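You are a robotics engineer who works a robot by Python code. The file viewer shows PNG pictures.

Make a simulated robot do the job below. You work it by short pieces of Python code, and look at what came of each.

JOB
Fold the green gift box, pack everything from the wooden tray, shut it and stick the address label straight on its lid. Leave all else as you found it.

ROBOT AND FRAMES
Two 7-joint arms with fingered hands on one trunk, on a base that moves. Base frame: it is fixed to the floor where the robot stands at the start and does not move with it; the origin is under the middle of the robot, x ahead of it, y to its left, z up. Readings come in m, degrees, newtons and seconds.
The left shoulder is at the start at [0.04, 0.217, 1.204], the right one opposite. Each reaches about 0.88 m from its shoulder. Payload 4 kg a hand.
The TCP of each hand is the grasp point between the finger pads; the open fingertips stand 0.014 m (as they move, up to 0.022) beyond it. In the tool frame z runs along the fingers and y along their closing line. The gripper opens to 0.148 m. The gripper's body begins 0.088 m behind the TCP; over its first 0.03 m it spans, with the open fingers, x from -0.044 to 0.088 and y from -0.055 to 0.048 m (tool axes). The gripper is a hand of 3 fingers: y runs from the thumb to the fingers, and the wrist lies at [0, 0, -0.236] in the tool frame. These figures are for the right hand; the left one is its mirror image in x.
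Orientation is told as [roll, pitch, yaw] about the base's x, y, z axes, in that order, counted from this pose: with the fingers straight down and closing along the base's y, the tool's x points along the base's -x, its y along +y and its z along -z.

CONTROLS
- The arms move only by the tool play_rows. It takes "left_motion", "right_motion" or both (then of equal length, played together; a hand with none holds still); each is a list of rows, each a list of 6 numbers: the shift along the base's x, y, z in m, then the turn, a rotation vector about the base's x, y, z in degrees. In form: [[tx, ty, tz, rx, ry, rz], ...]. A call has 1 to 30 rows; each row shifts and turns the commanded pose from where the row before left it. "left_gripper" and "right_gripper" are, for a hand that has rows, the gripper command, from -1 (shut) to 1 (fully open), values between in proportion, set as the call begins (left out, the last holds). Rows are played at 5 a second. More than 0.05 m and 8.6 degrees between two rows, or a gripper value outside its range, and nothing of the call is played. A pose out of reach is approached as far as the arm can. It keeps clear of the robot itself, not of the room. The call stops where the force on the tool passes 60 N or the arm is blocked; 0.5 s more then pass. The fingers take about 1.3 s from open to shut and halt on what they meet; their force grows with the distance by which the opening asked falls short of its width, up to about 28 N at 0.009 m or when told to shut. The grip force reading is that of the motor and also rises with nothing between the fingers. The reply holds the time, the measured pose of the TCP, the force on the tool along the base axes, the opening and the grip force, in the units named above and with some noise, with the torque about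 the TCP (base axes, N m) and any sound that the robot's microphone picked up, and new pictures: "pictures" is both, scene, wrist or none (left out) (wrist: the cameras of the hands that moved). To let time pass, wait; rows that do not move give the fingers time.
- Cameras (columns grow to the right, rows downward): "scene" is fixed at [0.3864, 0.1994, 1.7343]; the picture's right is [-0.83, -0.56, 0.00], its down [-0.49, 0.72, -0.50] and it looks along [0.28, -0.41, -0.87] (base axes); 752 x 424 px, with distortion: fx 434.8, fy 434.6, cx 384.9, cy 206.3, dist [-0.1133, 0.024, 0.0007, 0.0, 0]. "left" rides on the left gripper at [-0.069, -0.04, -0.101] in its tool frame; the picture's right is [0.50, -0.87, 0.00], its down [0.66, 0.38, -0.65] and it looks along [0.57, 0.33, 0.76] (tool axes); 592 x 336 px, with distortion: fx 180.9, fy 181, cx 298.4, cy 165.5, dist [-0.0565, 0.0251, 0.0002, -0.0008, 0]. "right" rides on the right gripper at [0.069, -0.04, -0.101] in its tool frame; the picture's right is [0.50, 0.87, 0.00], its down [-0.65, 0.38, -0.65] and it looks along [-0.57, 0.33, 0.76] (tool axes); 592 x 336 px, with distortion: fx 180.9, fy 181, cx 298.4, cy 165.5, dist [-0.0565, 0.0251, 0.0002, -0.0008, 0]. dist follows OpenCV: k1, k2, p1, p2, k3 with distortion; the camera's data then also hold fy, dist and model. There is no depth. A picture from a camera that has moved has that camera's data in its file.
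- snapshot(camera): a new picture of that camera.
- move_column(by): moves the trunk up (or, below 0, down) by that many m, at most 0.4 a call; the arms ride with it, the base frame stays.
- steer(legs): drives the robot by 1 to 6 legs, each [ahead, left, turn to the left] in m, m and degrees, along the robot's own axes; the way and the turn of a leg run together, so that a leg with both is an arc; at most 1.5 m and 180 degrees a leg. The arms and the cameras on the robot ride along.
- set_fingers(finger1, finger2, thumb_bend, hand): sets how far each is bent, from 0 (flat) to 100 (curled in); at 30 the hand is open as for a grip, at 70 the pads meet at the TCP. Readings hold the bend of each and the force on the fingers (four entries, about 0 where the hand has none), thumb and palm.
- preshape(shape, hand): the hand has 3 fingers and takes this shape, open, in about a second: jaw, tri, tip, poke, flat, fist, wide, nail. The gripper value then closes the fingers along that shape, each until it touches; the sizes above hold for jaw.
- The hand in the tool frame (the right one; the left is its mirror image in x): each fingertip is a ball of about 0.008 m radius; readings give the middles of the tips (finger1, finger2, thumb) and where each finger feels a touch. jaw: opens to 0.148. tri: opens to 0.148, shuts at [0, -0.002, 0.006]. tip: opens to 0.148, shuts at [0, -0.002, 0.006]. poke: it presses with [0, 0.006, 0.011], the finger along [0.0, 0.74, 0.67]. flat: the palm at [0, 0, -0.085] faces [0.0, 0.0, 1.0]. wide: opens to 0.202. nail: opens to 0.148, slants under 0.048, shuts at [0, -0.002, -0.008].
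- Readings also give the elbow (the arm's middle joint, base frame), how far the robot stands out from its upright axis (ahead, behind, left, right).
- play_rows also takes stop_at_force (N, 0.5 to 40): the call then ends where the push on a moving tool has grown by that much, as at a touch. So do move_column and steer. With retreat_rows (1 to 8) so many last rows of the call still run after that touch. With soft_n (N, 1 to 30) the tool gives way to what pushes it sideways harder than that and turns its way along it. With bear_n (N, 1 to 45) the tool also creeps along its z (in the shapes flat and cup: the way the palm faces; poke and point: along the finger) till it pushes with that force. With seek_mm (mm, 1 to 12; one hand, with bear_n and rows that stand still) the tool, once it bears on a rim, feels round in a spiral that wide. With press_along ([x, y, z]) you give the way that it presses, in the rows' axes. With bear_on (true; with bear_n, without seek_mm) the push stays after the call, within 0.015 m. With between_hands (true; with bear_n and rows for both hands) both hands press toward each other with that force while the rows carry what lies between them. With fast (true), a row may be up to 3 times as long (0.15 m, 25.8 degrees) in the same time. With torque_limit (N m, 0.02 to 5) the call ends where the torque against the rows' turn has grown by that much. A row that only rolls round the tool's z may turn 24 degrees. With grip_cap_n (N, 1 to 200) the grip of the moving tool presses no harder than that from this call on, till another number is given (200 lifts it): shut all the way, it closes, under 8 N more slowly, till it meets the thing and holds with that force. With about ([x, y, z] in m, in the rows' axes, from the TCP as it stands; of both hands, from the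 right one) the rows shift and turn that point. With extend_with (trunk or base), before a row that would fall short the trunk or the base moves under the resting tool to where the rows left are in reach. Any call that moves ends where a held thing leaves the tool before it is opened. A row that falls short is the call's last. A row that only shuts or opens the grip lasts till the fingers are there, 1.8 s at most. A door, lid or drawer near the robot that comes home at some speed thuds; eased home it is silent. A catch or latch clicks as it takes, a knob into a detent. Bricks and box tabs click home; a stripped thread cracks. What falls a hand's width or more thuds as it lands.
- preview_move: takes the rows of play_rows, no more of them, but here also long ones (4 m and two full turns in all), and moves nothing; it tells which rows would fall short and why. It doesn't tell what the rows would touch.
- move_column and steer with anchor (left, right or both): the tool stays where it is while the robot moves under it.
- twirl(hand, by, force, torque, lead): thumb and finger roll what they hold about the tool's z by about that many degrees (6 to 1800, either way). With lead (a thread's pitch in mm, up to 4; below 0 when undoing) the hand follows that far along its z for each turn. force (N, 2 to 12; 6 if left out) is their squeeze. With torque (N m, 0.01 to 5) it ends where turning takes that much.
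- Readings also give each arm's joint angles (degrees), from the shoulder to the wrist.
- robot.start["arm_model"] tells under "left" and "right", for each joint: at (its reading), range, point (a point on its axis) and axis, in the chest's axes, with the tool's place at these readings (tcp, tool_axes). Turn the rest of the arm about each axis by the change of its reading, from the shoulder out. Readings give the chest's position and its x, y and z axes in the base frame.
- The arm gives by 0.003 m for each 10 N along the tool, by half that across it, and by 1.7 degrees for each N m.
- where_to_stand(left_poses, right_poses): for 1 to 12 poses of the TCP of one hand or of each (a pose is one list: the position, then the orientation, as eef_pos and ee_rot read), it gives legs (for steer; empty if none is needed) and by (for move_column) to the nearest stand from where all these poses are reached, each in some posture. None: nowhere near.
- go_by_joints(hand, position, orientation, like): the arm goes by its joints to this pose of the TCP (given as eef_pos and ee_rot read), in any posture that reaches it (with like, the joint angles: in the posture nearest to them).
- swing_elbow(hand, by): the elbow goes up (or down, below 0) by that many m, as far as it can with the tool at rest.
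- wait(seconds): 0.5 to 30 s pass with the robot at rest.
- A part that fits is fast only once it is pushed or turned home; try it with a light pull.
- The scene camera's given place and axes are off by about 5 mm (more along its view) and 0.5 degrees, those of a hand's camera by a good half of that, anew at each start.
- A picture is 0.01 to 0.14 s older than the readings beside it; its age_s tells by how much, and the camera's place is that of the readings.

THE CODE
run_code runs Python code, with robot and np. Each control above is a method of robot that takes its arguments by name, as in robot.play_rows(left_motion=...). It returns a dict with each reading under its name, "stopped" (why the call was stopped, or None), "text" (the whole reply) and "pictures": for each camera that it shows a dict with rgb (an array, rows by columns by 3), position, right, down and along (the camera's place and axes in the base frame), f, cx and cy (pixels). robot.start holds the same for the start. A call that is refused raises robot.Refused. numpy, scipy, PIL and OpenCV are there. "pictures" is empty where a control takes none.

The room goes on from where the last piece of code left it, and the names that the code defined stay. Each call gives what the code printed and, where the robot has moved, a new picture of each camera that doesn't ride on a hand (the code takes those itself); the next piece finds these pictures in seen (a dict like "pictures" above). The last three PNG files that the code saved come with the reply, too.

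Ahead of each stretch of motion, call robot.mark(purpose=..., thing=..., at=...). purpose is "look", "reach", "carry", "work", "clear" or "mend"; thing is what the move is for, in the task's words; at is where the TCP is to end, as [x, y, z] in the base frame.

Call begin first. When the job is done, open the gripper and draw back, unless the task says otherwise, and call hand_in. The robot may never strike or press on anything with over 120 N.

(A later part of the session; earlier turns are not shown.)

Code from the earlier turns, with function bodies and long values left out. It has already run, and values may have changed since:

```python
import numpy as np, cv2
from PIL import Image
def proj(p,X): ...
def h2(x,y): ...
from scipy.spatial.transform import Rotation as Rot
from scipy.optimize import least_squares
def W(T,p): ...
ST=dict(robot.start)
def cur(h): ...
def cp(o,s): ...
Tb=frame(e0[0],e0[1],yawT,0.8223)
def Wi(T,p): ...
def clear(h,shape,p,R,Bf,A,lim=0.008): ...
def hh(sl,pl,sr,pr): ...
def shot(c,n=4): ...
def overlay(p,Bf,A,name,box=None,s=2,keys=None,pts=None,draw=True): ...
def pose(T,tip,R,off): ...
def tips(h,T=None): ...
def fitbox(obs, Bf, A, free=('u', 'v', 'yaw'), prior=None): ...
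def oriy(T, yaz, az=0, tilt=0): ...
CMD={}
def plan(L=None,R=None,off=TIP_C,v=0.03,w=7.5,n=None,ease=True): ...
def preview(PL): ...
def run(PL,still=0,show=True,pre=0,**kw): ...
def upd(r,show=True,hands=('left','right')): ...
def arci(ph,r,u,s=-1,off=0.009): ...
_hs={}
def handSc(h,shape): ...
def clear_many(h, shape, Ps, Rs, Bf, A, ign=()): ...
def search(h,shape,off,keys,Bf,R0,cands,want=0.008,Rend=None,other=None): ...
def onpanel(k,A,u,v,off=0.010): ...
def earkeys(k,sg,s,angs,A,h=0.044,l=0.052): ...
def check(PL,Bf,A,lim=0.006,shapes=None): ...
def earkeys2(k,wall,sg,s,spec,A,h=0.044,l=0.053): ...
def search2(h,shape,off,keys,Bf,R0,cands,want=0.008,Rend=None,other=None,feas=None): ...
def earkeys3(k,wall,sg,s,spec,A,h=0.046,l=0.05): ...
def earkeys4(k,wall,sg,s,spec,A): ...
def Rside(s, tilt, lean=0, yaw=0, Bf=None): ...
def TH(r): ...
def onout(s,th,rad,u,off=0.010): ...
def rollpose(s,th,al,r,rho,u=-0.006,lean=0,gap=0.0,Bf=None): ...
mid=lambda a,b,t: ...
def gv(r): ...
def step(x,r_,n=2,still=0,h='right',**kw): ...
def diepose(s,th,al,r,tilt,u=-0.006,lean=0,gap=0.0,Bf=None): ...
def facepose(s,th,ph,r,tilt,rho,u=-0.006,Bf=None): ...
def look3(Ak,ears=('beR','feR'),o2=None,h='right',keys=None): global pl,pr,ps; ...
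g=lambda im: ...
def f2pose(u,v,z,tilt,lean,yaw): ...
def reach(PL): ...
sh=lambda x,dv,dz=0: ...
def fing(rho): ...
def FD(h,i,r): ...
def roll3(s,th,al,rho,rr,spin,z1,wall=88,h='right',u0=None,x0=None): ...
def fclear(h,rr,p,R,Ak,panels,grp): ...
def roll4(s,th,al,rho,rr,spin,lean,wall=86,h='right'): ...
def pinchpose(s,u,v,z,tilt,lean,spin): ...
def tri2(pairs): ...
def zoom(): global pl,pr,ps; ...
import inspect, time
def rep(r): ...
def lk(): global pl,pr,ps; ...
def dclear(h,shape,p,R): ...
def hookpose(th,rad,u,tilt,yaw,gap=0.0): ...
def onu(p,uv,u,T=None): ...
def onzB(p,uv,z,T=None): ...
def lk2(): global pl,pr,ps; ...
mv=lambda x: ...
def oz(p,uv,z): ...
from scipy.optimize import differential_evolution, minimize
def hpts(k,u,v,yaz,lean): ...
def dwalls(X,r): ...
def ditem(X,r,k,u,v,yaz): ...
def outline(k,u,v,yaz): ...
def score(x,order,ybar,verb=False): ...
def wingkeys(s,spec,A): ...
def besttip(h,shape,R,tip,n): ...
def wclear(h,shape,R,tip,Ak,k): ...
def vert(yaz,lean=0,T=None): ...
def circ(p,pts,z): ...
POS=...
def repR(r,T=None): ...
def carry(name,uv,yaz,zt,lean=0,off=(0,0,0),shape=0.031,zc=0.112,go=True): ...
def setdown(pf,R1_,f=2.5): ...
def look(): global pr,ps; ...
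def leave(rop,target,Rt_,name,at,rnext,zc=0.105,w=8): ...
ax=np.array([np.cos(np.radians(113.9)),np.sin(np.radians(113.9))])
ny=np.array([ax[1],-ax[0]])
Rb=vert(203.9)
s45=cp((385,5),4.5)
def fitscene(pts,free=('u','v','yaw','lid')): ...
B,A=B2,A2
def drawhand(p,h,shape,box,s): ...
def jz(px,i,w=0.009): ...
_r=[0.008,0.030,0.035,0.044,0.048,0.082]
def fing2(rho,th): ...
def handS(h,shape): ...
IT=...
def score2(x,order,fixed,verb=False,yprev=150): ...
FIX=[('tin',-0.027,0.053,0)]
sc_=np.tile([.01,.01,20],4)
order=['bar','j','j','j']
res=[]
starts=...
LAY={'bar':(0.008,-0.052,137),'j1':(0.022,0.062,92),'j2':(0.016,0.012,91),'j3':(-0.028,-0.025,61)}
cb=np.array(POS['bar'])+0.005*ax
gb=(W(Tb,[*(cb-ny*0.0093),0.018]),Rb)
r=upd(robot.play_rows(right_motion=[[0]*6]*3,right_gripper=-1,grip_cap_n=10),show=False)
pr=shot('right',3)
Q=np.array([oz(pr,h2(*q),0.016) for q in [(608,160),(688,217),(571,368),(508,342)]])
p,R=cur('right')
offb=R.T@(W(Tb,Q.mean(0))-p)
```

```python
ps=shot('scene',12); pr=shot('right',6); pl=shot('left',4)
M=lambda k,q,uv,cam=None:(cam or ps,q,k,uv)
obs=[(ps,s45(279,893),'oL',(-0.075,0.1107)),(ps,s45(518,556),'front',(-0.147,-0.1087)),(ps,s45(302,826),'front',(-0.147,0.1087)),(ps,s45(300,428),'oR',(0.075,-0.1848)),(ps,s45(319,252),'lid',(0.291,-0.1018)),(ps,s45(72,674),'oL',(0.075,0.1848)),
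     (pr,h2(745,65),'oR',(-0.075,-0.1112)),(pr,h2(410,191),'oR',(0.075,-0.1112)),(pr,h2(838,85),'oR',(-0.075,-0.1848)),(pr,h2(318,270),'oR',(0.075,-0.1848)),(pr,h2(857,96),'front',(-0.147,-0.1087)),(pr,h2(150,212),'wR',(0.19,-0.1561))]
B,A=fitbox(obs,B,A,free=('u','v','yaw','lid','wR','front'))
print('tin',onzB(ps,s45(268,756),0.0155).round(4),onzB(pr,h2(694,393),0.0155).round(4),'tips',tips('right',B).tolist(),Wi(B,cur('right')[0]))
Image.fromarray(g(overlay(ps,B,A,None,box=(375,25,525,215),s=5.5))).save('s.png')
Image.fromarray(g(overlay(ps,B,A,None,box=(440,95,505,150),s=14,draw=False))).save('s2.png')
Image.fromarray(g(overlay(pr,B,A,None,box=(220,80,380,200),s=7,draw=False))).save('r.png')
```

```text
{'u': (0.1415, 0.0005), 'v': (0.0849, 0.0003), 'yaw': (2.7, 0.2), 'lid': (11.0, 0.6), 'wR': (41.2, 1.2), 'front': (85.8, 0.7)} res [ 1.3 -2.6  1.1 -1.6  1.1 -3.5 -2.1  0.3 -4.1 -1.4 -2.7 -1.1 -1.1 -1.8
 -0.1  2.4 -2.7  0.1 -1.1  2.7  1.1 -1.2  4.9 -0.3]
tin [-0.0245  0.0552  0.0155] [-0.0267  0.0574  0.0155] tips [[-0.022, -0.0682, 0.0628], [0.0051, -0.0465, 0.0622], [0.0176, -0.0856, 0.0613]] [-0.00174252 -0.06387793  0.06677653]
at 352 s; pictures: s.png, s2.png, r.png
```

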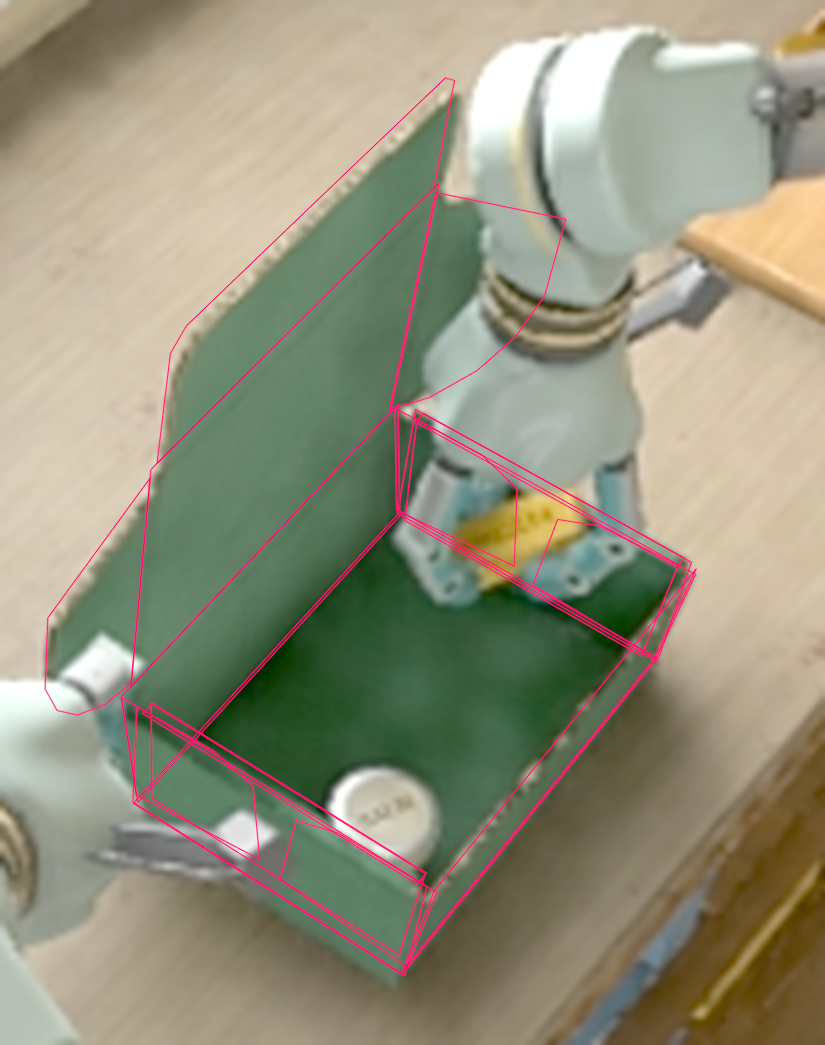

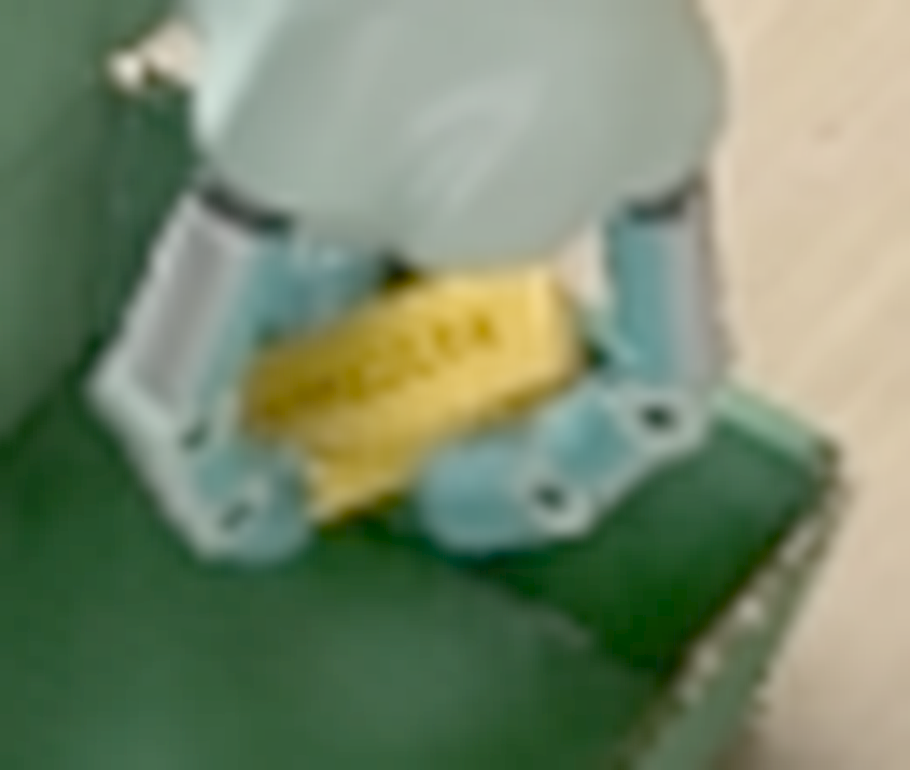

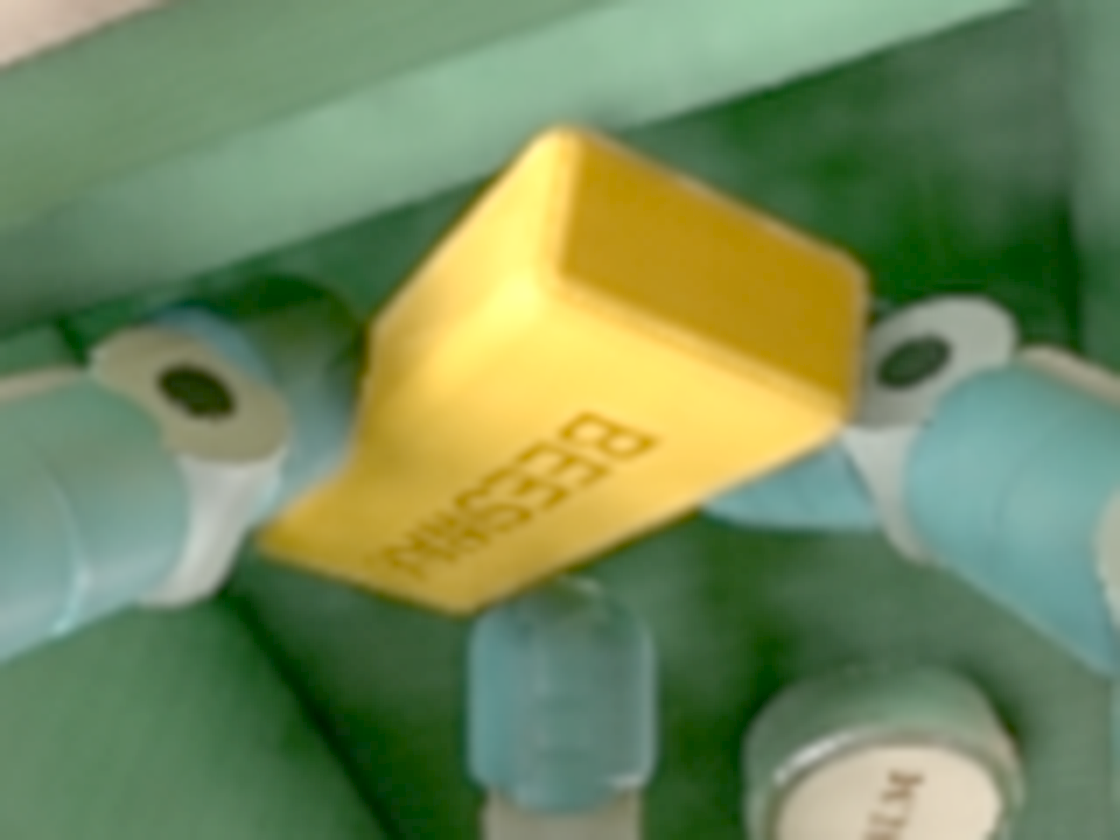

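```python
r7=cp((220,80),7); p,R=cur('right')
mod=np.array([[.037,-.015,0],[.037,.015,0],[-.037,-.015,0],[-.037,.015,0],[.037,-.015,.015],[.037,.015,.015]]); px=np.array([r7(*q) for q in [(547,275),(853,417),(255,545),(462,617),(563,118),(873,262)]])
def fb(x): return (proj(pr,(mod@Rot.from_rotvec(x[3:]).as_matrix().T+x[:3])@R.T+p)-px).ravel()
o=least_squares(fb,[0.007,-0.009,0,0,0.5,0],x_scale=[.01]*3+[.2]*3); print(o.x[:3].round(4),np.degrees(o.x[3:]).round(1),o.fun.round(1))
allc=np.array([[a,b,c_] for a in(.037,-.037) for b in(-.015,.015) for c_ in(0,.015)]); BT=allc@Rot.from_rotvec(o.x[3:]).as_matrix().T+o.x[:3]; print(BT.round(4)); print(Wi(B,BT@R.T+p).round(4)); print(ST['right_fingertips'],ST['right_touch'])
```

```text
[-0.0015 -0.0073  0.0022] [ 8.2 29.5  1.8] [-0.5  0.3  0.5 -0.  -0.7  0.3  1.  -0.4  1.  -0.7 -1.2  0.4]
[[ 0.0306 -0.0197 -0.018 ]
 [ 0.038  -0.0217 -0.0051]
 [ 0.0308  0.0099 -0.0137]
 [ 0.0381  0.008  -0.0007]
 [-0.0338 -0.0246  0.0181]
 [-0.0265 -0.0265  0.031 ]
 [-0.0337  0.0051  0.0224]
 [-0.0263  0.0032  0.0354]]
[[-0.0115 -0.0988  0.085 ]
 [-0.0158 -0.1052  0.0721]
 [-0.0313 -0.0767  0.0806]
 [-0.0356 -0.0831  0.0678]
 [ 0.0398 -0.06    0.0484]
 [ 0.0355 -0.0664  0.0356]
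 [ 0.02   -0.0379  0.0441]
 [ 0.0157 -0.0443  0.0312]]
[[0.018, 0.0102, 0.0041], [-0.0167, 0.0085, 0.0045], [-0.0001, -0.0291, 0.0055]] [[0.0175, 0.0052, 0.003], [-0.018, 0.004, 0.0123], [-0.0006, -0.0258, 0.0065]]
at 352 s; pictures: none, as the robot has not moved
```

```python
def safe(PL,shapes,lim=0.003,ign=(),Ak=None):
    ok=True
    for h in PL:
        for i,x in enumerate(PL[h]):
            c_=[q for q in clear(h,shapes[h],*x,B,Ak or A,lim) if not any(q[1]==a and (b in q[2]) for a,b in ign)]
            if c_: print('HIT',h,i,c_[:4]); ok=False
    n=len(list(PL.values())[0]); gg=lambda h,i:PL[h][i] if h in PL else cur(h)
    m=min(hh(shapes['left'],gg('left',i),shapes['right'],gg('right',i)) for i in range(n))
    if m[0]<5: print('HANDS',m); ok=False
    return ok and reach(PL)
Rq=oriy(B,134,180,0); offb=np.array([-0.001,-0.0073,0]); tgt=lambda z:(W(B,[0.006,-0.051,z])-Rq@offb,Rq)
shb={'left':0.008,'right':[0.02,0.02,0.029]}
PL=plan(R=[tgt(0.058),tgt(0.040)],v=0.01); print(clear('right',0.032,*tgt(0.017),B,A,0.01))
if safe(PL,shb):
    robot.mark(purpose='mend',thing='wax bar',at=list(map(float,tgt(0.017)[0])))
    r=run(PL,show=False); repR(r,B)
    r=run(plan(R=[tgt(0.027)],v=0.003,ease=False),show=False); repR(r,B)
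    pr=shot('right',4); Image.fromarray(g(overlay(pr,B,A,None,s=2,keys=['base']))).save('r.png')
```

```text
[(2, 'iR', 'th2'), (3, 'base', 'f1tip'), (3, 'base', 'f2tip'), (3, 'base', 'thtip'), (5, 'iR', 'th1'), (5, 'sR', 'th1'), (6, 'beR', 'th2'), (6, 'sR', 'th2'), (6, 'table', 'f1tip'), (7, 'tuck', 'wrist'), (8, 'beR', 'th1'), (9, 'base', 'f13'), (9, 'base', 'f23'), (9, 'base', 'th3'), (9, 'front', 'f12'), (9, 'oR', 'th2')]
t 353.8 None [] F [0.3 0.1 0.8] gap 0.0373 9.7 ff [5.2, 5.6, 0.0, 0.1, 10.6, 0.0] [64.0, 65.0, 58.0] tcp [ 0.0016 -0.0494  0.0409] [[-0.0174, -0.0558, 0.0368], [0.0063, -0.0317, 0.0358], [0.0219, -0.0703, 0.0353]] [53.9, 6.0, -66.0, 72.8, 88.4, -115.7, -40.4]
t 355.2 None [] F [-0.2 -2.5  4.9] gap 0.0379 10.0 ff [4.4, 8.3, 0.0, 0.0, 12.8, 0.1] [63.0, 65.0, 58.0] tcp [ 0.0027 -0.0473  0.0301] [[-0.0169, -0.0543, 0.0263], [0.0073, -0.0301, 0.0264], [0.0229, -0.0682, 0.0246]] [53.1, 5.1, -66.1, 70.4, 86.3, -114.0, -42.4]
at 355 s; pictures: scene, r.png
```

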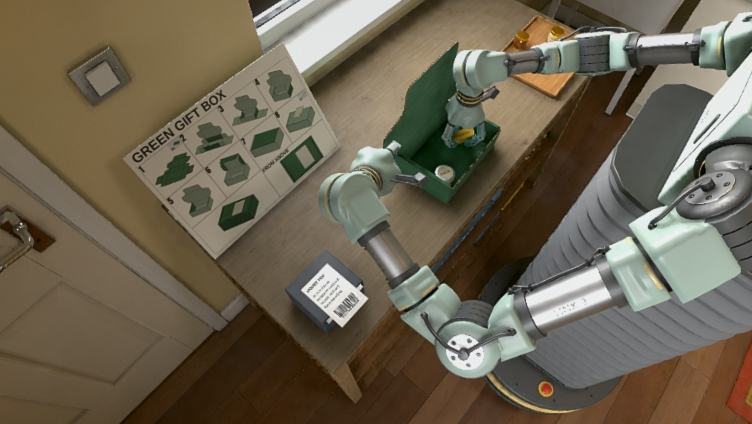

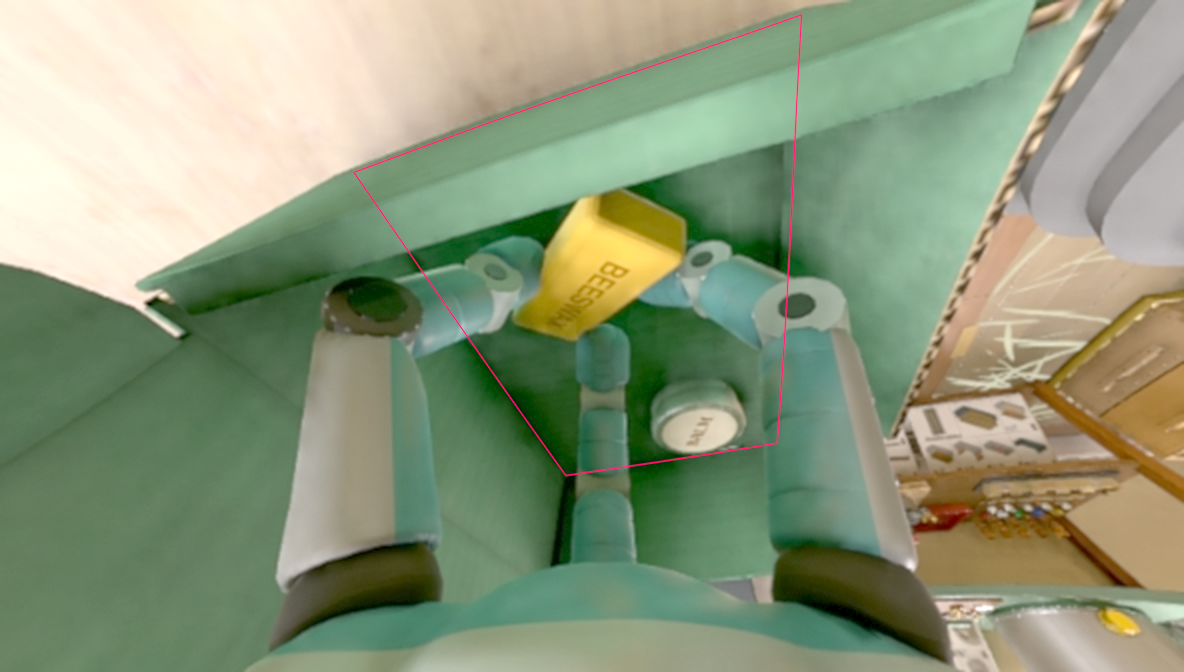

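```python
CMD.clear()
r=upd(robot.play_rows(right_motion=[[0]*6]+[[0,0,-0.002,0,0,0]]*5,right_gripper=-1,grip_cap_n=4),show=False); repR(r,B)
pr=shot('right',4); Image.fromarray(g(overlay(pr,B,A,None,s=2,keys=['base']))).save('r.png')
```

```text
t 356.8 None [] F [-0.4 -0.3  1.8] gap 0.0388 4.3 ff [1.6, 3.1, 0.1, 0.1, 4.7, 0.0] [62.0, 63.0, 58.0] tcp [ 0.0005 -0.0479  0.0168] [[-0.0225, -0.0541, 0.0119], [0.0052, -0.0275, 0.0111], [0.0208, -0.0688, 0.0113]] [52.2, 4.7, -66.3, 69.1, 84.5, -112.0, -44.1]
at 357 s; pictures: scene, r.png
```

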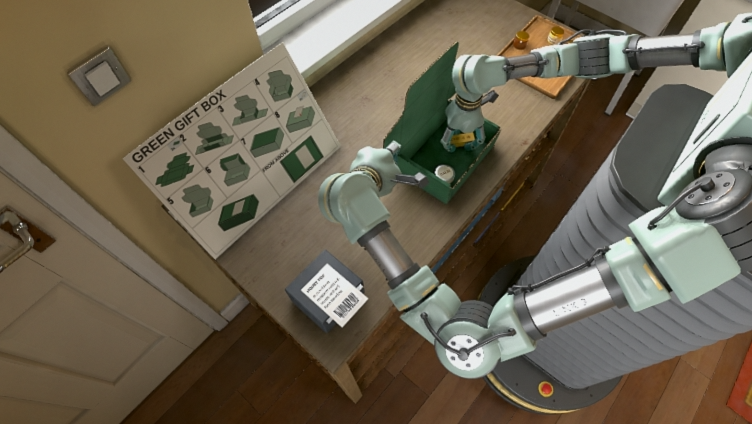

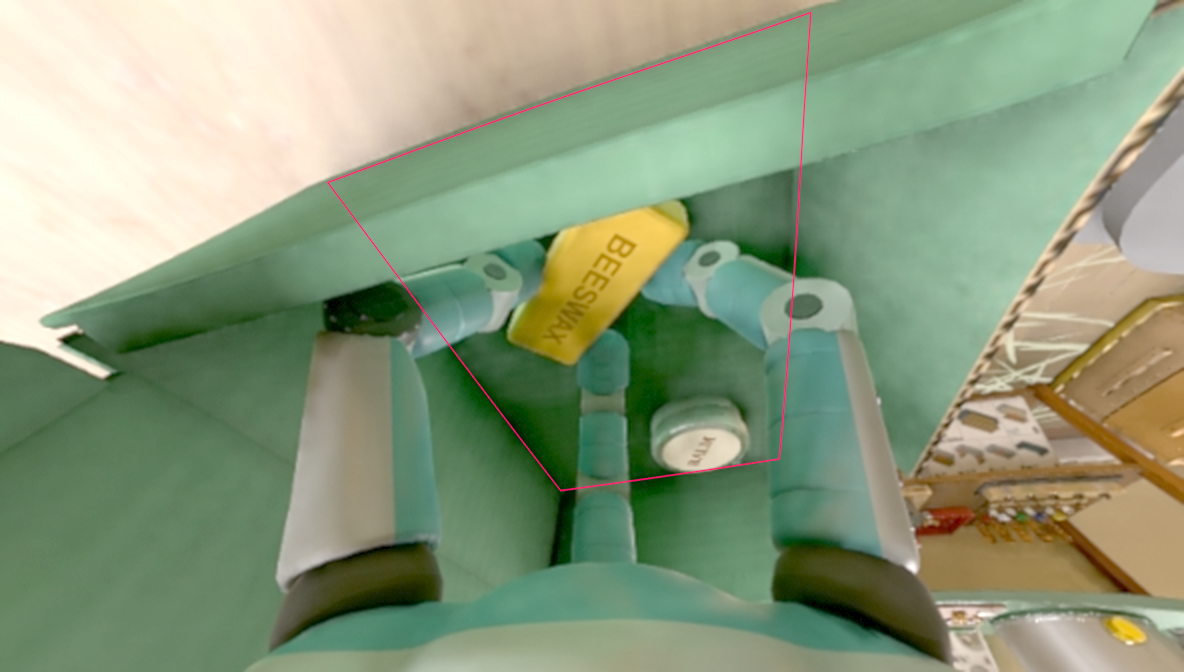

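```python
A['wR']=45; up_=np.array([0,0,1.]); G=np.array([0,0,0.006])
def leave(rop,target,Rt_,name,at,rnext,zc=0.105):
    CMD.pop('right',None); p0,R0=cur('right'); z0=Wi(Tb,p0)[2]; b0=Wi(B,p0)
    P1=plan(R=[(p0+up_*0.03,R0),(W(B,[b0[0]-0.006,b0[1],0.092]),R0)],v=0.022)
    CMD['right']=P1['right'][-1]
    K=[(W(B,[min(b0[0]-0.03,-0.03),min(b0[1]-0.03,b0[1]*0.5-0.055),zc]),mid(R0,Rt_,0.2)),(W(B,[-0.05,-0.16,zc+0.004]),mid(R0,Rt_,0.45)),(W(B,[-0.035,-0.27,zc+0.004]),mid(R0,Rt_,0.75)),(target,Rt_)]
    P2=plan(R=K,v=0.04,w=8); CMD.pop('right')
    if not(safe(P1,{'left':0.008,'right':rop},0.0005) and safe({'right':P1['right'][-1:]+P2['right']},{'left':0.008,'right':max(rop,rnext)},0.004)): return False
    robot.mark(purpose='clear',thing='green gift box',at=list(map(float,P1['right'][-1][0])))
    r=run(P1,show=False,pre=3,right_gripper=float(gv(rop))); repR(r,B)
    if r['stopped']: return False
    robot.mark(purpose='reach',thing=name,at=list(map(float,at)))
    r=run(plan(R=K,v=0.04,w=8),show=False,right_gripper=float(gv(rnext))); repR(r); return True
Rj1=oriy(B,92,215,6); gj=pose(Tb,[*POS['dark'],0.0355],Rj1,G)
leave(0.032,gj[0]+up_*0.045,Rj1,'dark honey jar on the wooden tray',gj[0],0.038); look()
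Image.fromarray(g(overlay(ps,B,A,None,box=(375,25,525,215),s=5.5))).save('s.png')
```

```text
t 359.7 None [] F [-0.7 -0.2  0.1] gap 0.048 0.1 ff [0.0, 0.1, 0.1, 0.0, 0.0, 0.0] [57.0, 57.0, 57.0] tcp [-0.0061 -0.0447  0.0909] [[-0.0366, -0.0516, 0.0845], [0.0021, -0.0147, 0.085], [0.0161, -0.0679, 0.0854]] [58.8, 7.6, -67.7, 79.6, 98.5, -123.2, -30.4]
t 364.0 None [] F [ 0.  -0.2  0.1] gap 0.0601 0.1 ff [0.0, 0.0, 0.1, 0.0, 0.1, 0.0] [54.0, 54.0, 54.0] tcp [ 0.2264 -0.4139  0.0869] [[0.1924, -0.3979, 0.0789], [0.2577, -0.3917, 0.0845], [0.2299, -0.4514, 0.0792]] [56.9, 41.2, -45.3, 50.7, 93.4, -102.3, -62.8]
at 364 s; pictures: scene, r.png, s.png
```

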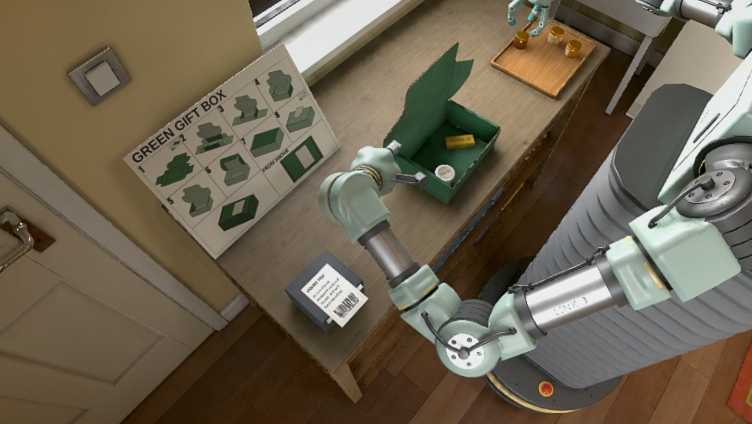

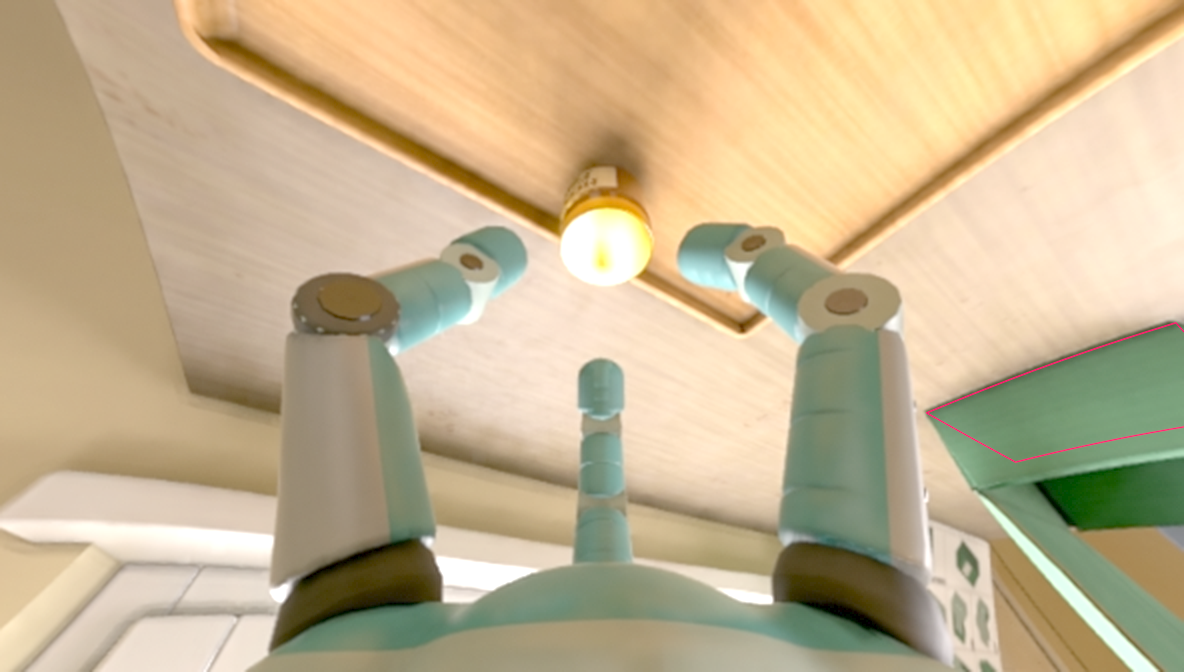

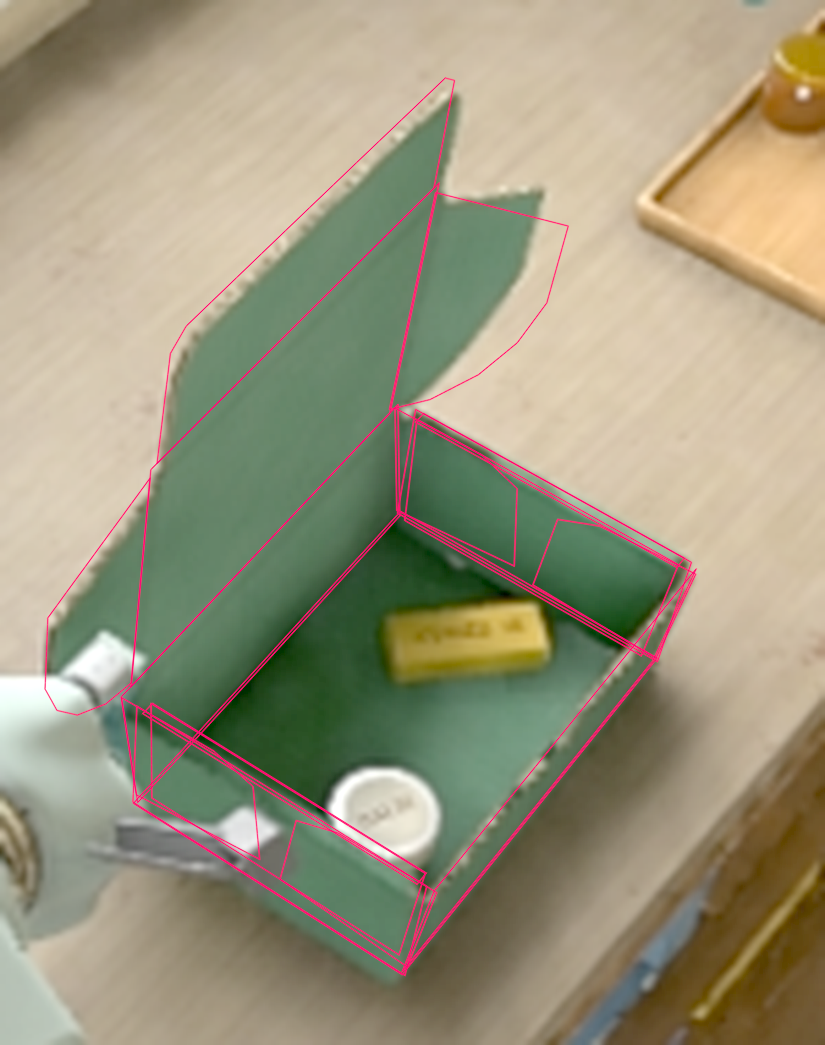

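```python
s55=cp((375,25),5.5)
obs=[(ps,s55(398,984),'oL',(-0.075,0.1112)),(ps,s55(692,571),'front',(-0.147,-0.1087)),(ps,s55(428,900),'front',(-0.147,0.1087)),(ps,s55(419,416),'oR',(0.075,-0.1848)),(ps,s55(444,199),'lid',(0.291,-0.1018)),(ps,s55(543,189),'wR',(0.262,-0.165)),(ps,s55(141,712),'oL',(0.075,0.1848)),
     (pr,h2(1174,322),'oR',(-0.075,-0.1112)),(pr,h2(925,413),'oR',(0.075,-0.1112)),(pr,h2(975,490),'oR',(0.075,-0.1848))]
B,A=fitbox(obs,B,dict(A,wR=15),free=('u','v','yaw','lid','wR','front'))
tin=onzB(ps,s55(384,811),0.0155); Q=np.array([onzB(ps,s55(*q),0.015) for q in [(386,610),(538,599),(551,645),(396,662)]]); print('tin',tin.round(4),'bar',Q.round(4),Q.mean(0).round(4))
e=(Q[0]+Q[3]-Q[1]-Q[2]); ybar=np.degrees(np.arctan2(e[1],e[0]))+90; print(ybar)
print('dark',circ(pr,[h2(*q) for q in [(560,248),(575,218),(606,207),(640,219),(652,246),(640,272),(606,286),(572,273)]],0.042))
FIX=[('tin',tin[0],tin[1],0),('bar',*Q.mean(0)[:2],ybar)]; sc_=np.tile([.01,.01,20],3)
o=minimize(lambda z:score2(z*sc_,['j']*3,FIX)*1000,np.array([.022,.062,92,.016,.012,91,-.028,-.02,61])/sc_,method='L-BFGS-B',bounds=[(-4,4),(-8,8),(-1.5,7)]*3,options=dict(maxiter=80)); score2(o.x*sc_,['j']*3,FIX,True)
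```

```text
{'u': (0.141, 0.0007), 'v': (0.0881, 0.0007), 'yaw': (2.8, 0.3), 'lid': (13.6, 0.7), 'wR': (17.3, 2.2), 'front': (86.1, 1.1)} res [ 0.6 -1.5  0.2  0.3  0.1 -1.4 -2.1  0.9 -0.4 -1.3  0.   0.3 -2.   1.
 -0.7  0.7 -0.5  0.7 -0.3  2.8]
tin [-0.0235  0.0502  0.0155] bar [[ 0.0397 -0.0466  0.015 ]
 [-0.0142 -0.097   0.015 ]
 [-0.0337 -0.0771  0.015 ]
 [ 0.0188 -0.0236  0.015 ]] [ 0.0026 -0.0611  0.015 ]
134.34536130697114
dark (array([ 0.22540409, -0.40967702]), np.float64(0.020565809805626598), np.float64(0.0001290699811817616))
   j 0.023 0.064 92 [ 1 65 25 10 10 51  1 66]
   j 0.016 0.013 91 [ 8 58 32 61  7 11 10  7 15  7]
   j -0.028 -0.021 58 [ 5 14 76 53 20 16 56  7 25 13 56 13]
at 364 s; pictures: none, as the robot has not moved
```

```python
def grab(uv,R_,z=0.0355,cap=10):
    gq=pose(Tb,[*uv,z],R_,G); CMD.pop('right',None)
    r=run(plan(R=[(gq[0]+up_*0.012,R_)],v=0.016),show=False); r=run(plan(R=[gq],v=0.007),show=False); repR(r)
    if np.linalg.norm(r['right_wrist_force'])>3 or max(r['right_finger forces'])>1.5: return False
    r=upd(robot.play_rows(right_motion=[[0]*6],right_gripper=-1,grip_cap_n=cap),show=False); repR(r)
    if r['right_finger forces'][4]<4: r=upd(robot.play_rows(right_motion=[[0]*6]*3,right_gripper=-1),show=False); repR(r)
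    return r['right_finger forces'][4]>4 and 0.03<r['right_finger_gap']<0.05
def carry(name,uv,R1_,zt=0.0335,shape=0.027,zc=0.135):
    CMD.pop('right',None); p0,R0=cur('right'); pf=pose(B,[*uv,zt],R1_,G)[0]; bf_=Wi(B,pf); b0=Wi(B,p0)
    K=[(p0+up_*0.04,R0),(W(B,[b0[0]*0.75-0.01,b0[1]+0.04,zc-0.015]),mid(R0,R1_,0.15)),(W(B,[-0.025,-0.27,zc]),mid(R0,R1_,0.5)),(W(B,[-0.03,-0.15,zc]),mid(R0,R1_,0.85)),(W(B,[bf_[0]-0.015,bf_[1]-0.035,zc-0.004]),R1_),(W(B,[bf_[0]-0.002,bf_[1]-0.004,zc-0.025]),R1_),(pf+up_*0.05,R1_)]
    PL=plan(R=K,v=0.036,w=8); CMD['right']=K[-1]; PL2=plan(R=[(pf,R1_)],v=0.015); CMD.pop('right')
    print('at place',clear('right',0.031,pf,R1_,B,A,0.012))
    if not safe({'right':PL['right']+PL2['right']},{'left':0.008,'right':shape},0.003): return
    robot.mark(purpose='carry',thing=name,at=list(map(float,pf)))
    r=run(PL,show=False); repR(r,B); return pf,R1_
out=None
if grab((0.2254,-0.4100),Rj1):
    pr=shot('right',3); Image.fromarray(overlay(pr,B,A,None,s=2,draw=False)).save('r2.png')
    out=carry('dark honey jar',(0.026,0.061),Rj1)
look()
```

```text
t 366.3 None [] F [-0.2  0.9 -0.3] gap 0.0601 0.1 ff [0.0, 0.0, 0.1, 0.1, 0.0, 0.0] [54.0, 54.0, 54.0] tcp [ 0.2251 -0.4104  0.0413] [[0.1911, -0.3943, 0.0332], [0.2564, -0.3881, 0.0393], [0.2286, -0.4478, 0.0334]] [54.6, 38.1, -44.9, 43.9, 89.1, -94.5, -69.9]
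t 367.9 None [] F [-0.6  0.1  1.2] gap 0.0371 6.9 ff [5.9, 5.4, 0.0, 0.0, 5.8, 0.1] [60.0, 61.0, 59.0] tcp [ 0.2263 -0.4108  0.0423] [[0.2028, -0.3994, 0.0356], [0.2474, -0.3966, 0.0386], [0.2292, -0.4382, 0.0345]] [54.7, 38.0, -44.9, 43.9, 89.0, -94.5, -69.9]
at place [(-8, 'tuck', 'wrist'), (0, 'lid', 'f22'), (2, 'lid', 'f21'), (5, 'wL', 'f22'), (6, 'back', 'f22'), (6, 'iL', 'f22'), (6, 'sL', 'f22'), (7, 'iL', 'f12'), (7, 'sL', 'f12'), (8, 'back', 'f23'), (9, 'iL', 'f23'), (9, 'wL', 'f21'), (11, 'beL', 'f22'), (11, 'iL', 'f13')]
HIT right 18 [(-2, 'lid', 'f22'), (0, 'lid', 'f21')]
HIT right 19 [(-2, 'lid', 'f22'), (0, 'lid', 'f21')]
HIT right 20 [(-2, 'lid', 'f22'), (1, 'lid', 'f21')]
HIT right 21 [(-2, 'tuck', 'wrist'), (-1, 'lid', 'f22'), (2, 'lid', 'f21')]
HIT right 22 [(-6, 'tuck', 'wrist'), (0, 'lid', 'f22'), (3, 'lid', 'f21')]
HIT right 23 [(-8, 'tuck', 'wrist'), (2, 'lid', 'f22')]
HIT right 24 [(-8, 'tuck', 'wrist'), (2, 'lid', 'f22')]
at 368 s; pictures: scene, r2.png, s.png, r.png
```

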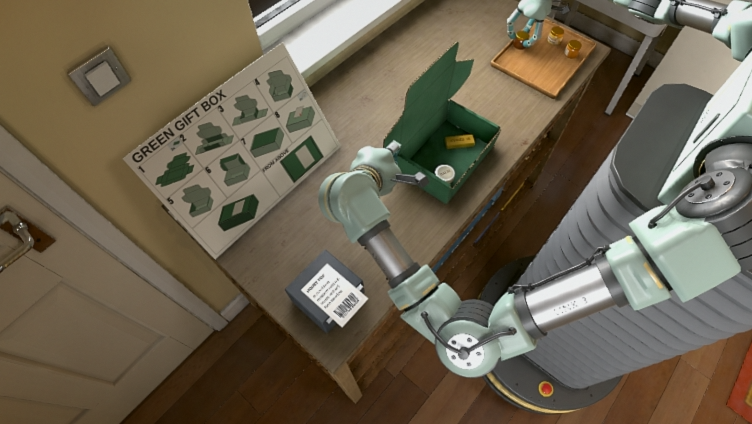

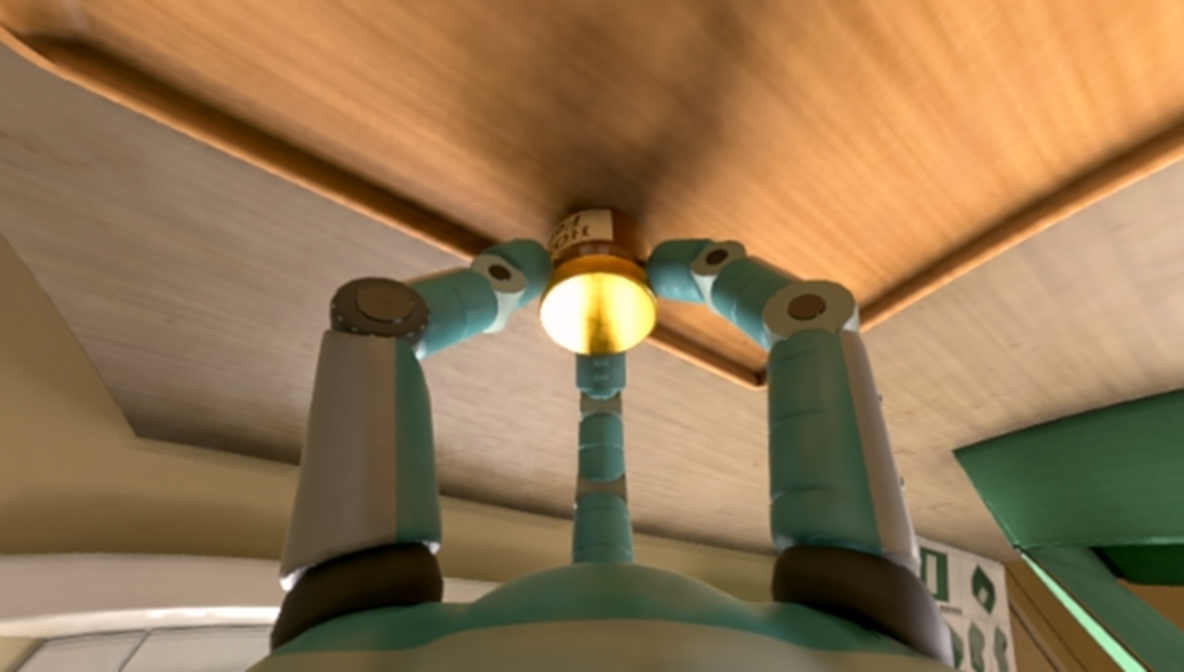

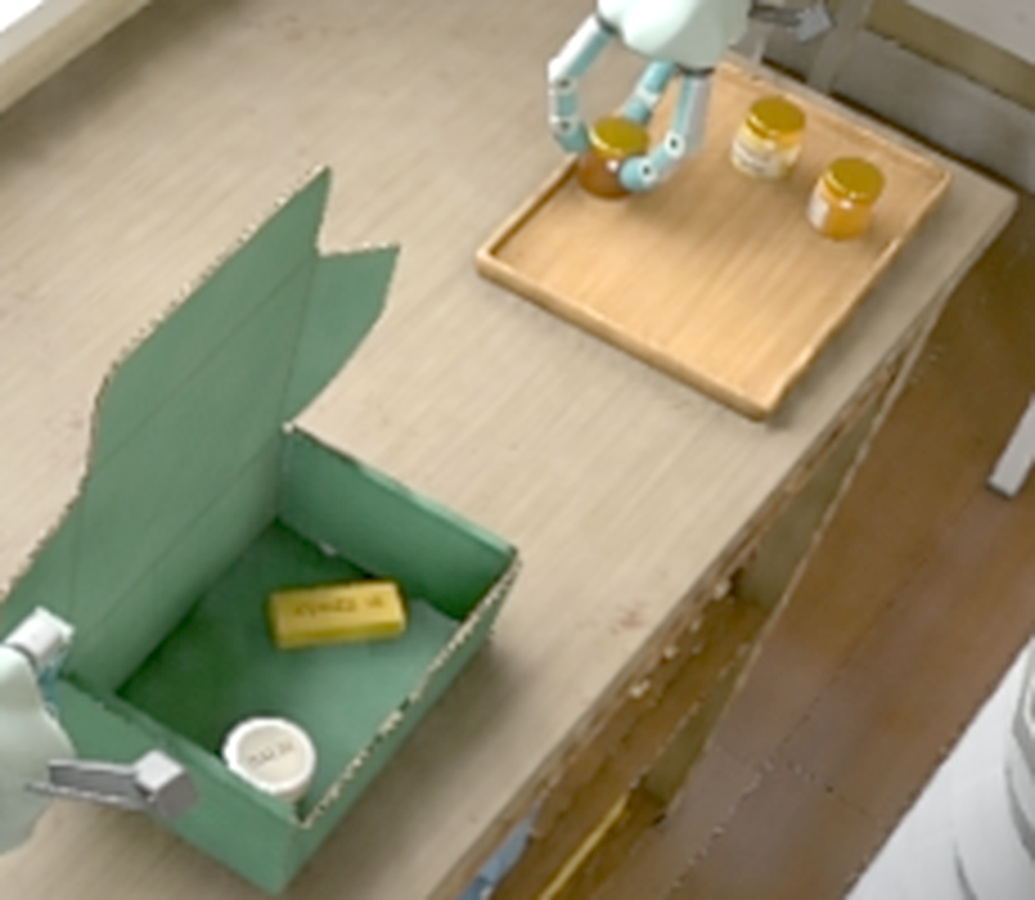

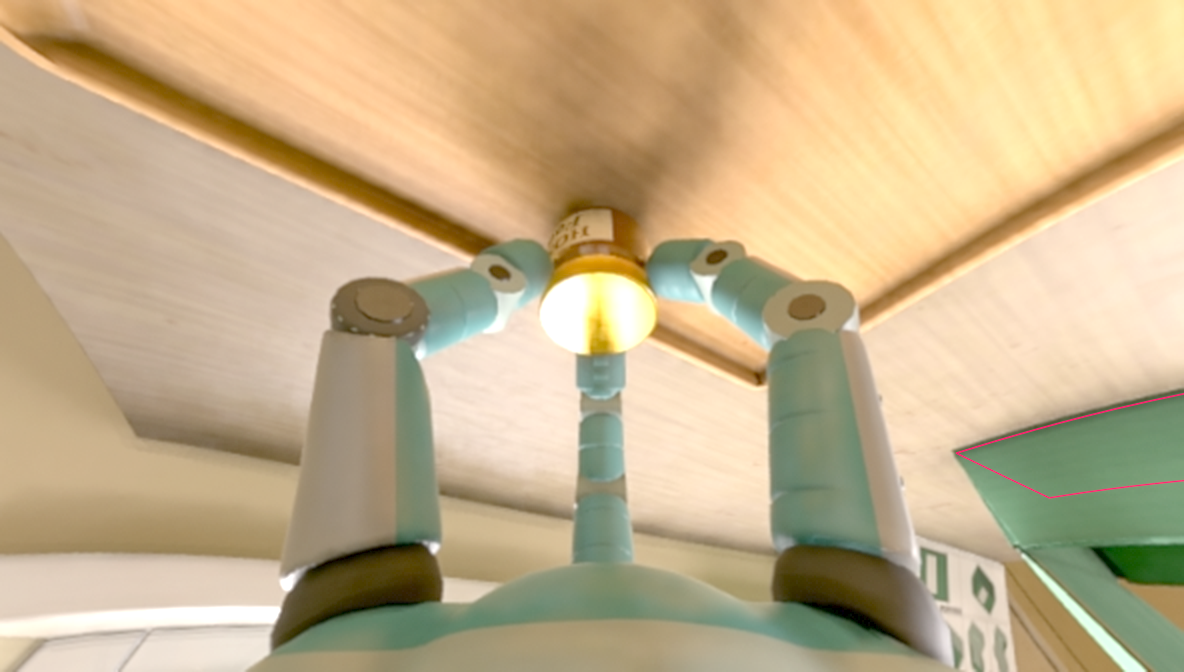

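```python
def carry(name,uv,R1_,zt=0.0335,shape=0.027,zc=0.135,lim=0.002,back=0.008):
    CMD.pop('right',None); p0,R0=cur('right'); pf=pose(B,[*uv,zt],R1_,G)[0]; bf_=Wi(B,pf); b0=Wi(B,p0); eu=B[:3,0]
    K=[(p0+up_*0.04,R0),(W(B,[b0[0]*0.75-0.01,b0[1]+0.04,zc-0.015]),mid(R0,R1_,0.15)),(W(B,[-0.025,-0.27,zc]),mid(R0,R1_,0.5)),(W(B,[-0.03,-0.15,zc]),mid(R0,R1_,0.85)),(W(B,[bf_[0]-back-0.012,bf_[1]-0.035,zc-0.004]),R1_),(W(B,[bf_[0]-back-0.002,bf_[1]-0.004,zc-0.025]),R1_),(pf+up_*0.04-eu*back*0.4,R1_)]
    PL=plan(R=K,v=0.036,w=8); CMD['right']=K[-1]; PL2=plan(R=[(pf+up_*0.02,R1_),(pf,R1_)],v=0.015); CMD.pop('right')
    print('at place',clear('right',0.031,pf,R1_,B,A,0.008))
    if not safe({'right':PL['right']+PL2['right']},{'left':0.008,'right':shape},lim): return
    robot.mark(purpose='carry',thing=name,at=list(map(float,pf)))
    r=run(PL,show=False); repR(r,B); return pf,R1_
Rp1=oriy(B,94,205,8)
out=carry('dark honey jar',(0.0235,0.062),Rp1); look()
```

```text
at place [(3, 'iL', 'f22'), (3, 'sL', 'f22'), (4, 'tuck', 'wrist'), (6, 'iL', 'f23'), (6, 'lid', 'f22'), (7, 'iL', 'f12'), (7, 'sL', 'f12')]
t 373.3 None [] F [ 0.7 -0.5 -1.3] gap 0.0362 10.7 ff [9.8, 7.4, 0.0, 0.0, 9.5, 0.0] [61.0, 61.0, 59.0] tcp [0.0183 0.0602 0.0781] [[-0.0035, 0.0733, 0.07], [0.0396, 0.0742, 0.075], [0.0208, 0.0339, 0.0707]] [59.2, -6.6, -69.9, 64.9, 82.3, -108.3, 1.8]
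at 373 s; pictures: scene, s.png, r.png
```

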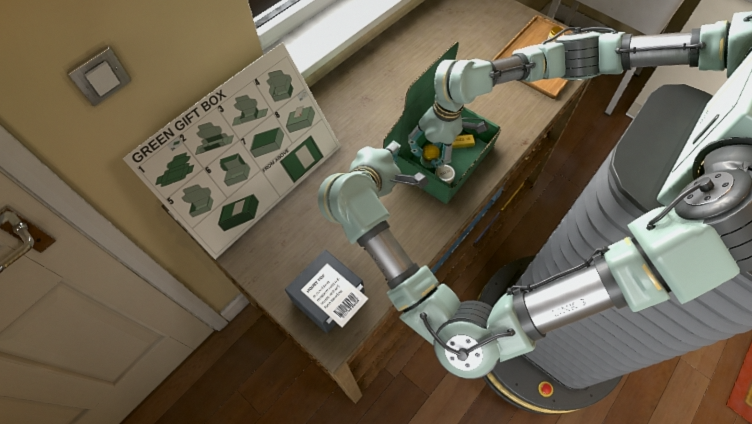

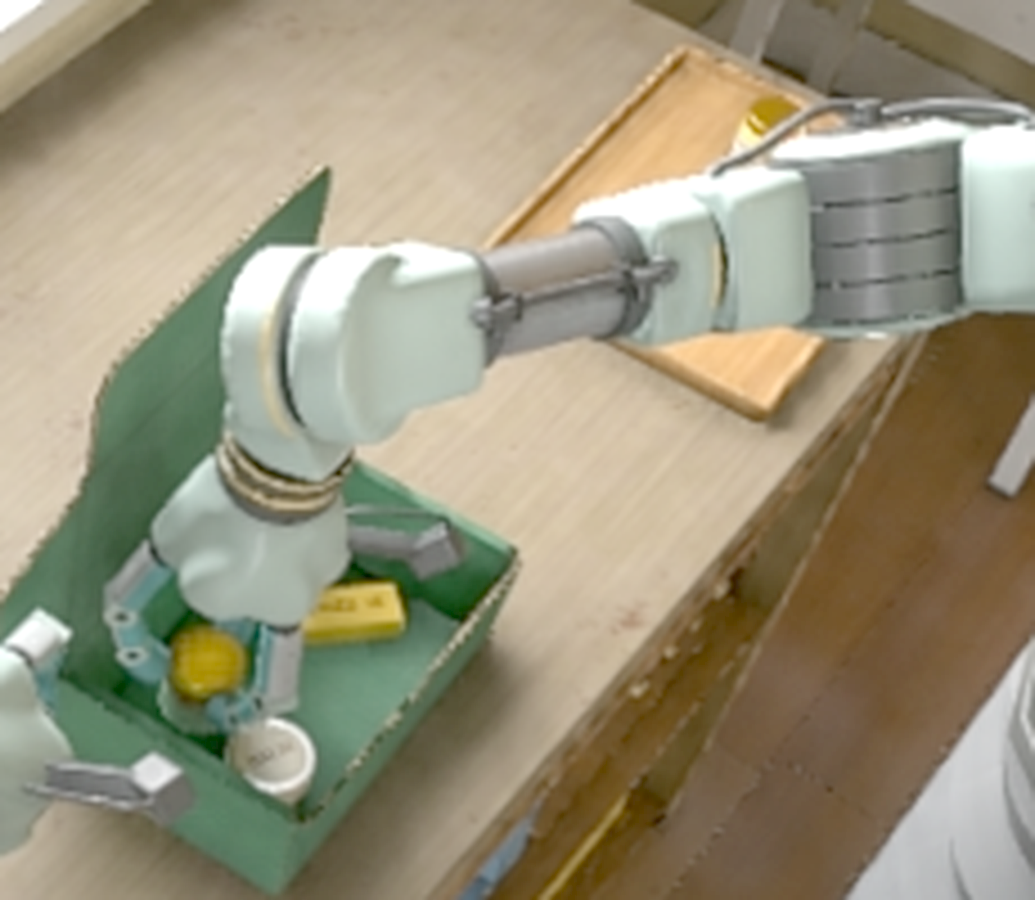

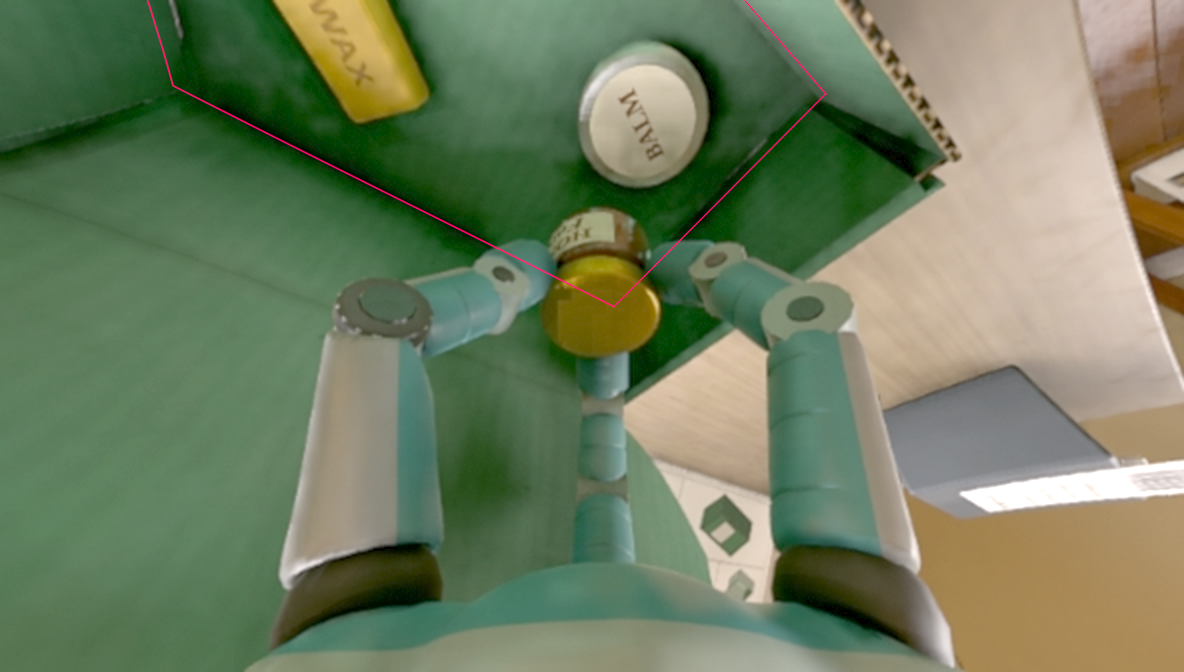

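```python
RL1=pr
cc,Rr_,_=circ(pr,[h2(*q) for q in [(579,130),(596,78),(650,50),(700,78),(709,120),(690,165),(645,187),(598,168)]],0.0155); print('tin',Wi(B,W(Tb,[*cc,0])).round(4),Rr_)
def setdown(pf,R1_,f=2.5):
    CMD.pop('right',None); r=run(plan(R=[(pf+up_*0.02,R1_),(pf+up_*0.004,R1_)],v=0.014),show=False); repR(r,B)
    if abs(r['right_wrist_force'][2])<f: r=upd(robot.play_rows(right_motion=[[0,0,-0.002,0,0,0]]*7,stop_at_force=f),show=False); repR(r,B)
    return r
r=setdown(*out)
Rj2=oriy(B,91,185,6); gj=pose(Tb,[*POS['light'],0.0355],Rj2,G)
print(leave(0.0305,gj[0]+up_*0.045,Rj2,'light honey jar on the wooden tray',gj[0],0.036)); look()
```

```text
tin [-0.0253  0.0539  0.    ] 0.025129920330233573
t 374.7 None [] F [ 0.  -0.1 -0.6] gap 0.0362 9.8 ff [9.9, 7.5, 0.0, 0.1, 9.5, 0.0] [61.0, 61.0, 59.0] tcp [0.0239 0.0633 0.0444] [[0.0023, 0.0764, 0.0361], [0.0454, 0.0771, 0.0414], [0.0263, 0.0369, 0.0371]] [57.2, -8.5, -70.6, 58.1, 76.7, -101.4, -4.0]
t 376.3 stopped in row 5 (right hand): the force on the tool changed by as much as was asked; the commanded pose now lies on the row's line, as far along as the tool got ["stopped in row 5 (right hand): the force on the tool changed by as much as was asked; the commanded pose now lies on the row's line, as far along as the tool got"] F [0.4 0.2 0. ] gap 0.0363 9.9 ff [9.1, 8.2, 0.0, 0.1, 9.8, 0.1] [61.0, 61.0, 59.0] tcp [0.0254 0.0623 0.0387] [[0.0038, 0.0753, 0.0313], [0.0469, 0.0765, 0.0363], [0.0277, 0.036, 0.0314]] [56.8, -8.6, -70.7, 57.5, 76.0, -100.5, -4.6]
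HIT right 0 [(3, 'lid', 'f22')]
False
at 376 s; pictures: scene, s.png, r.png
```

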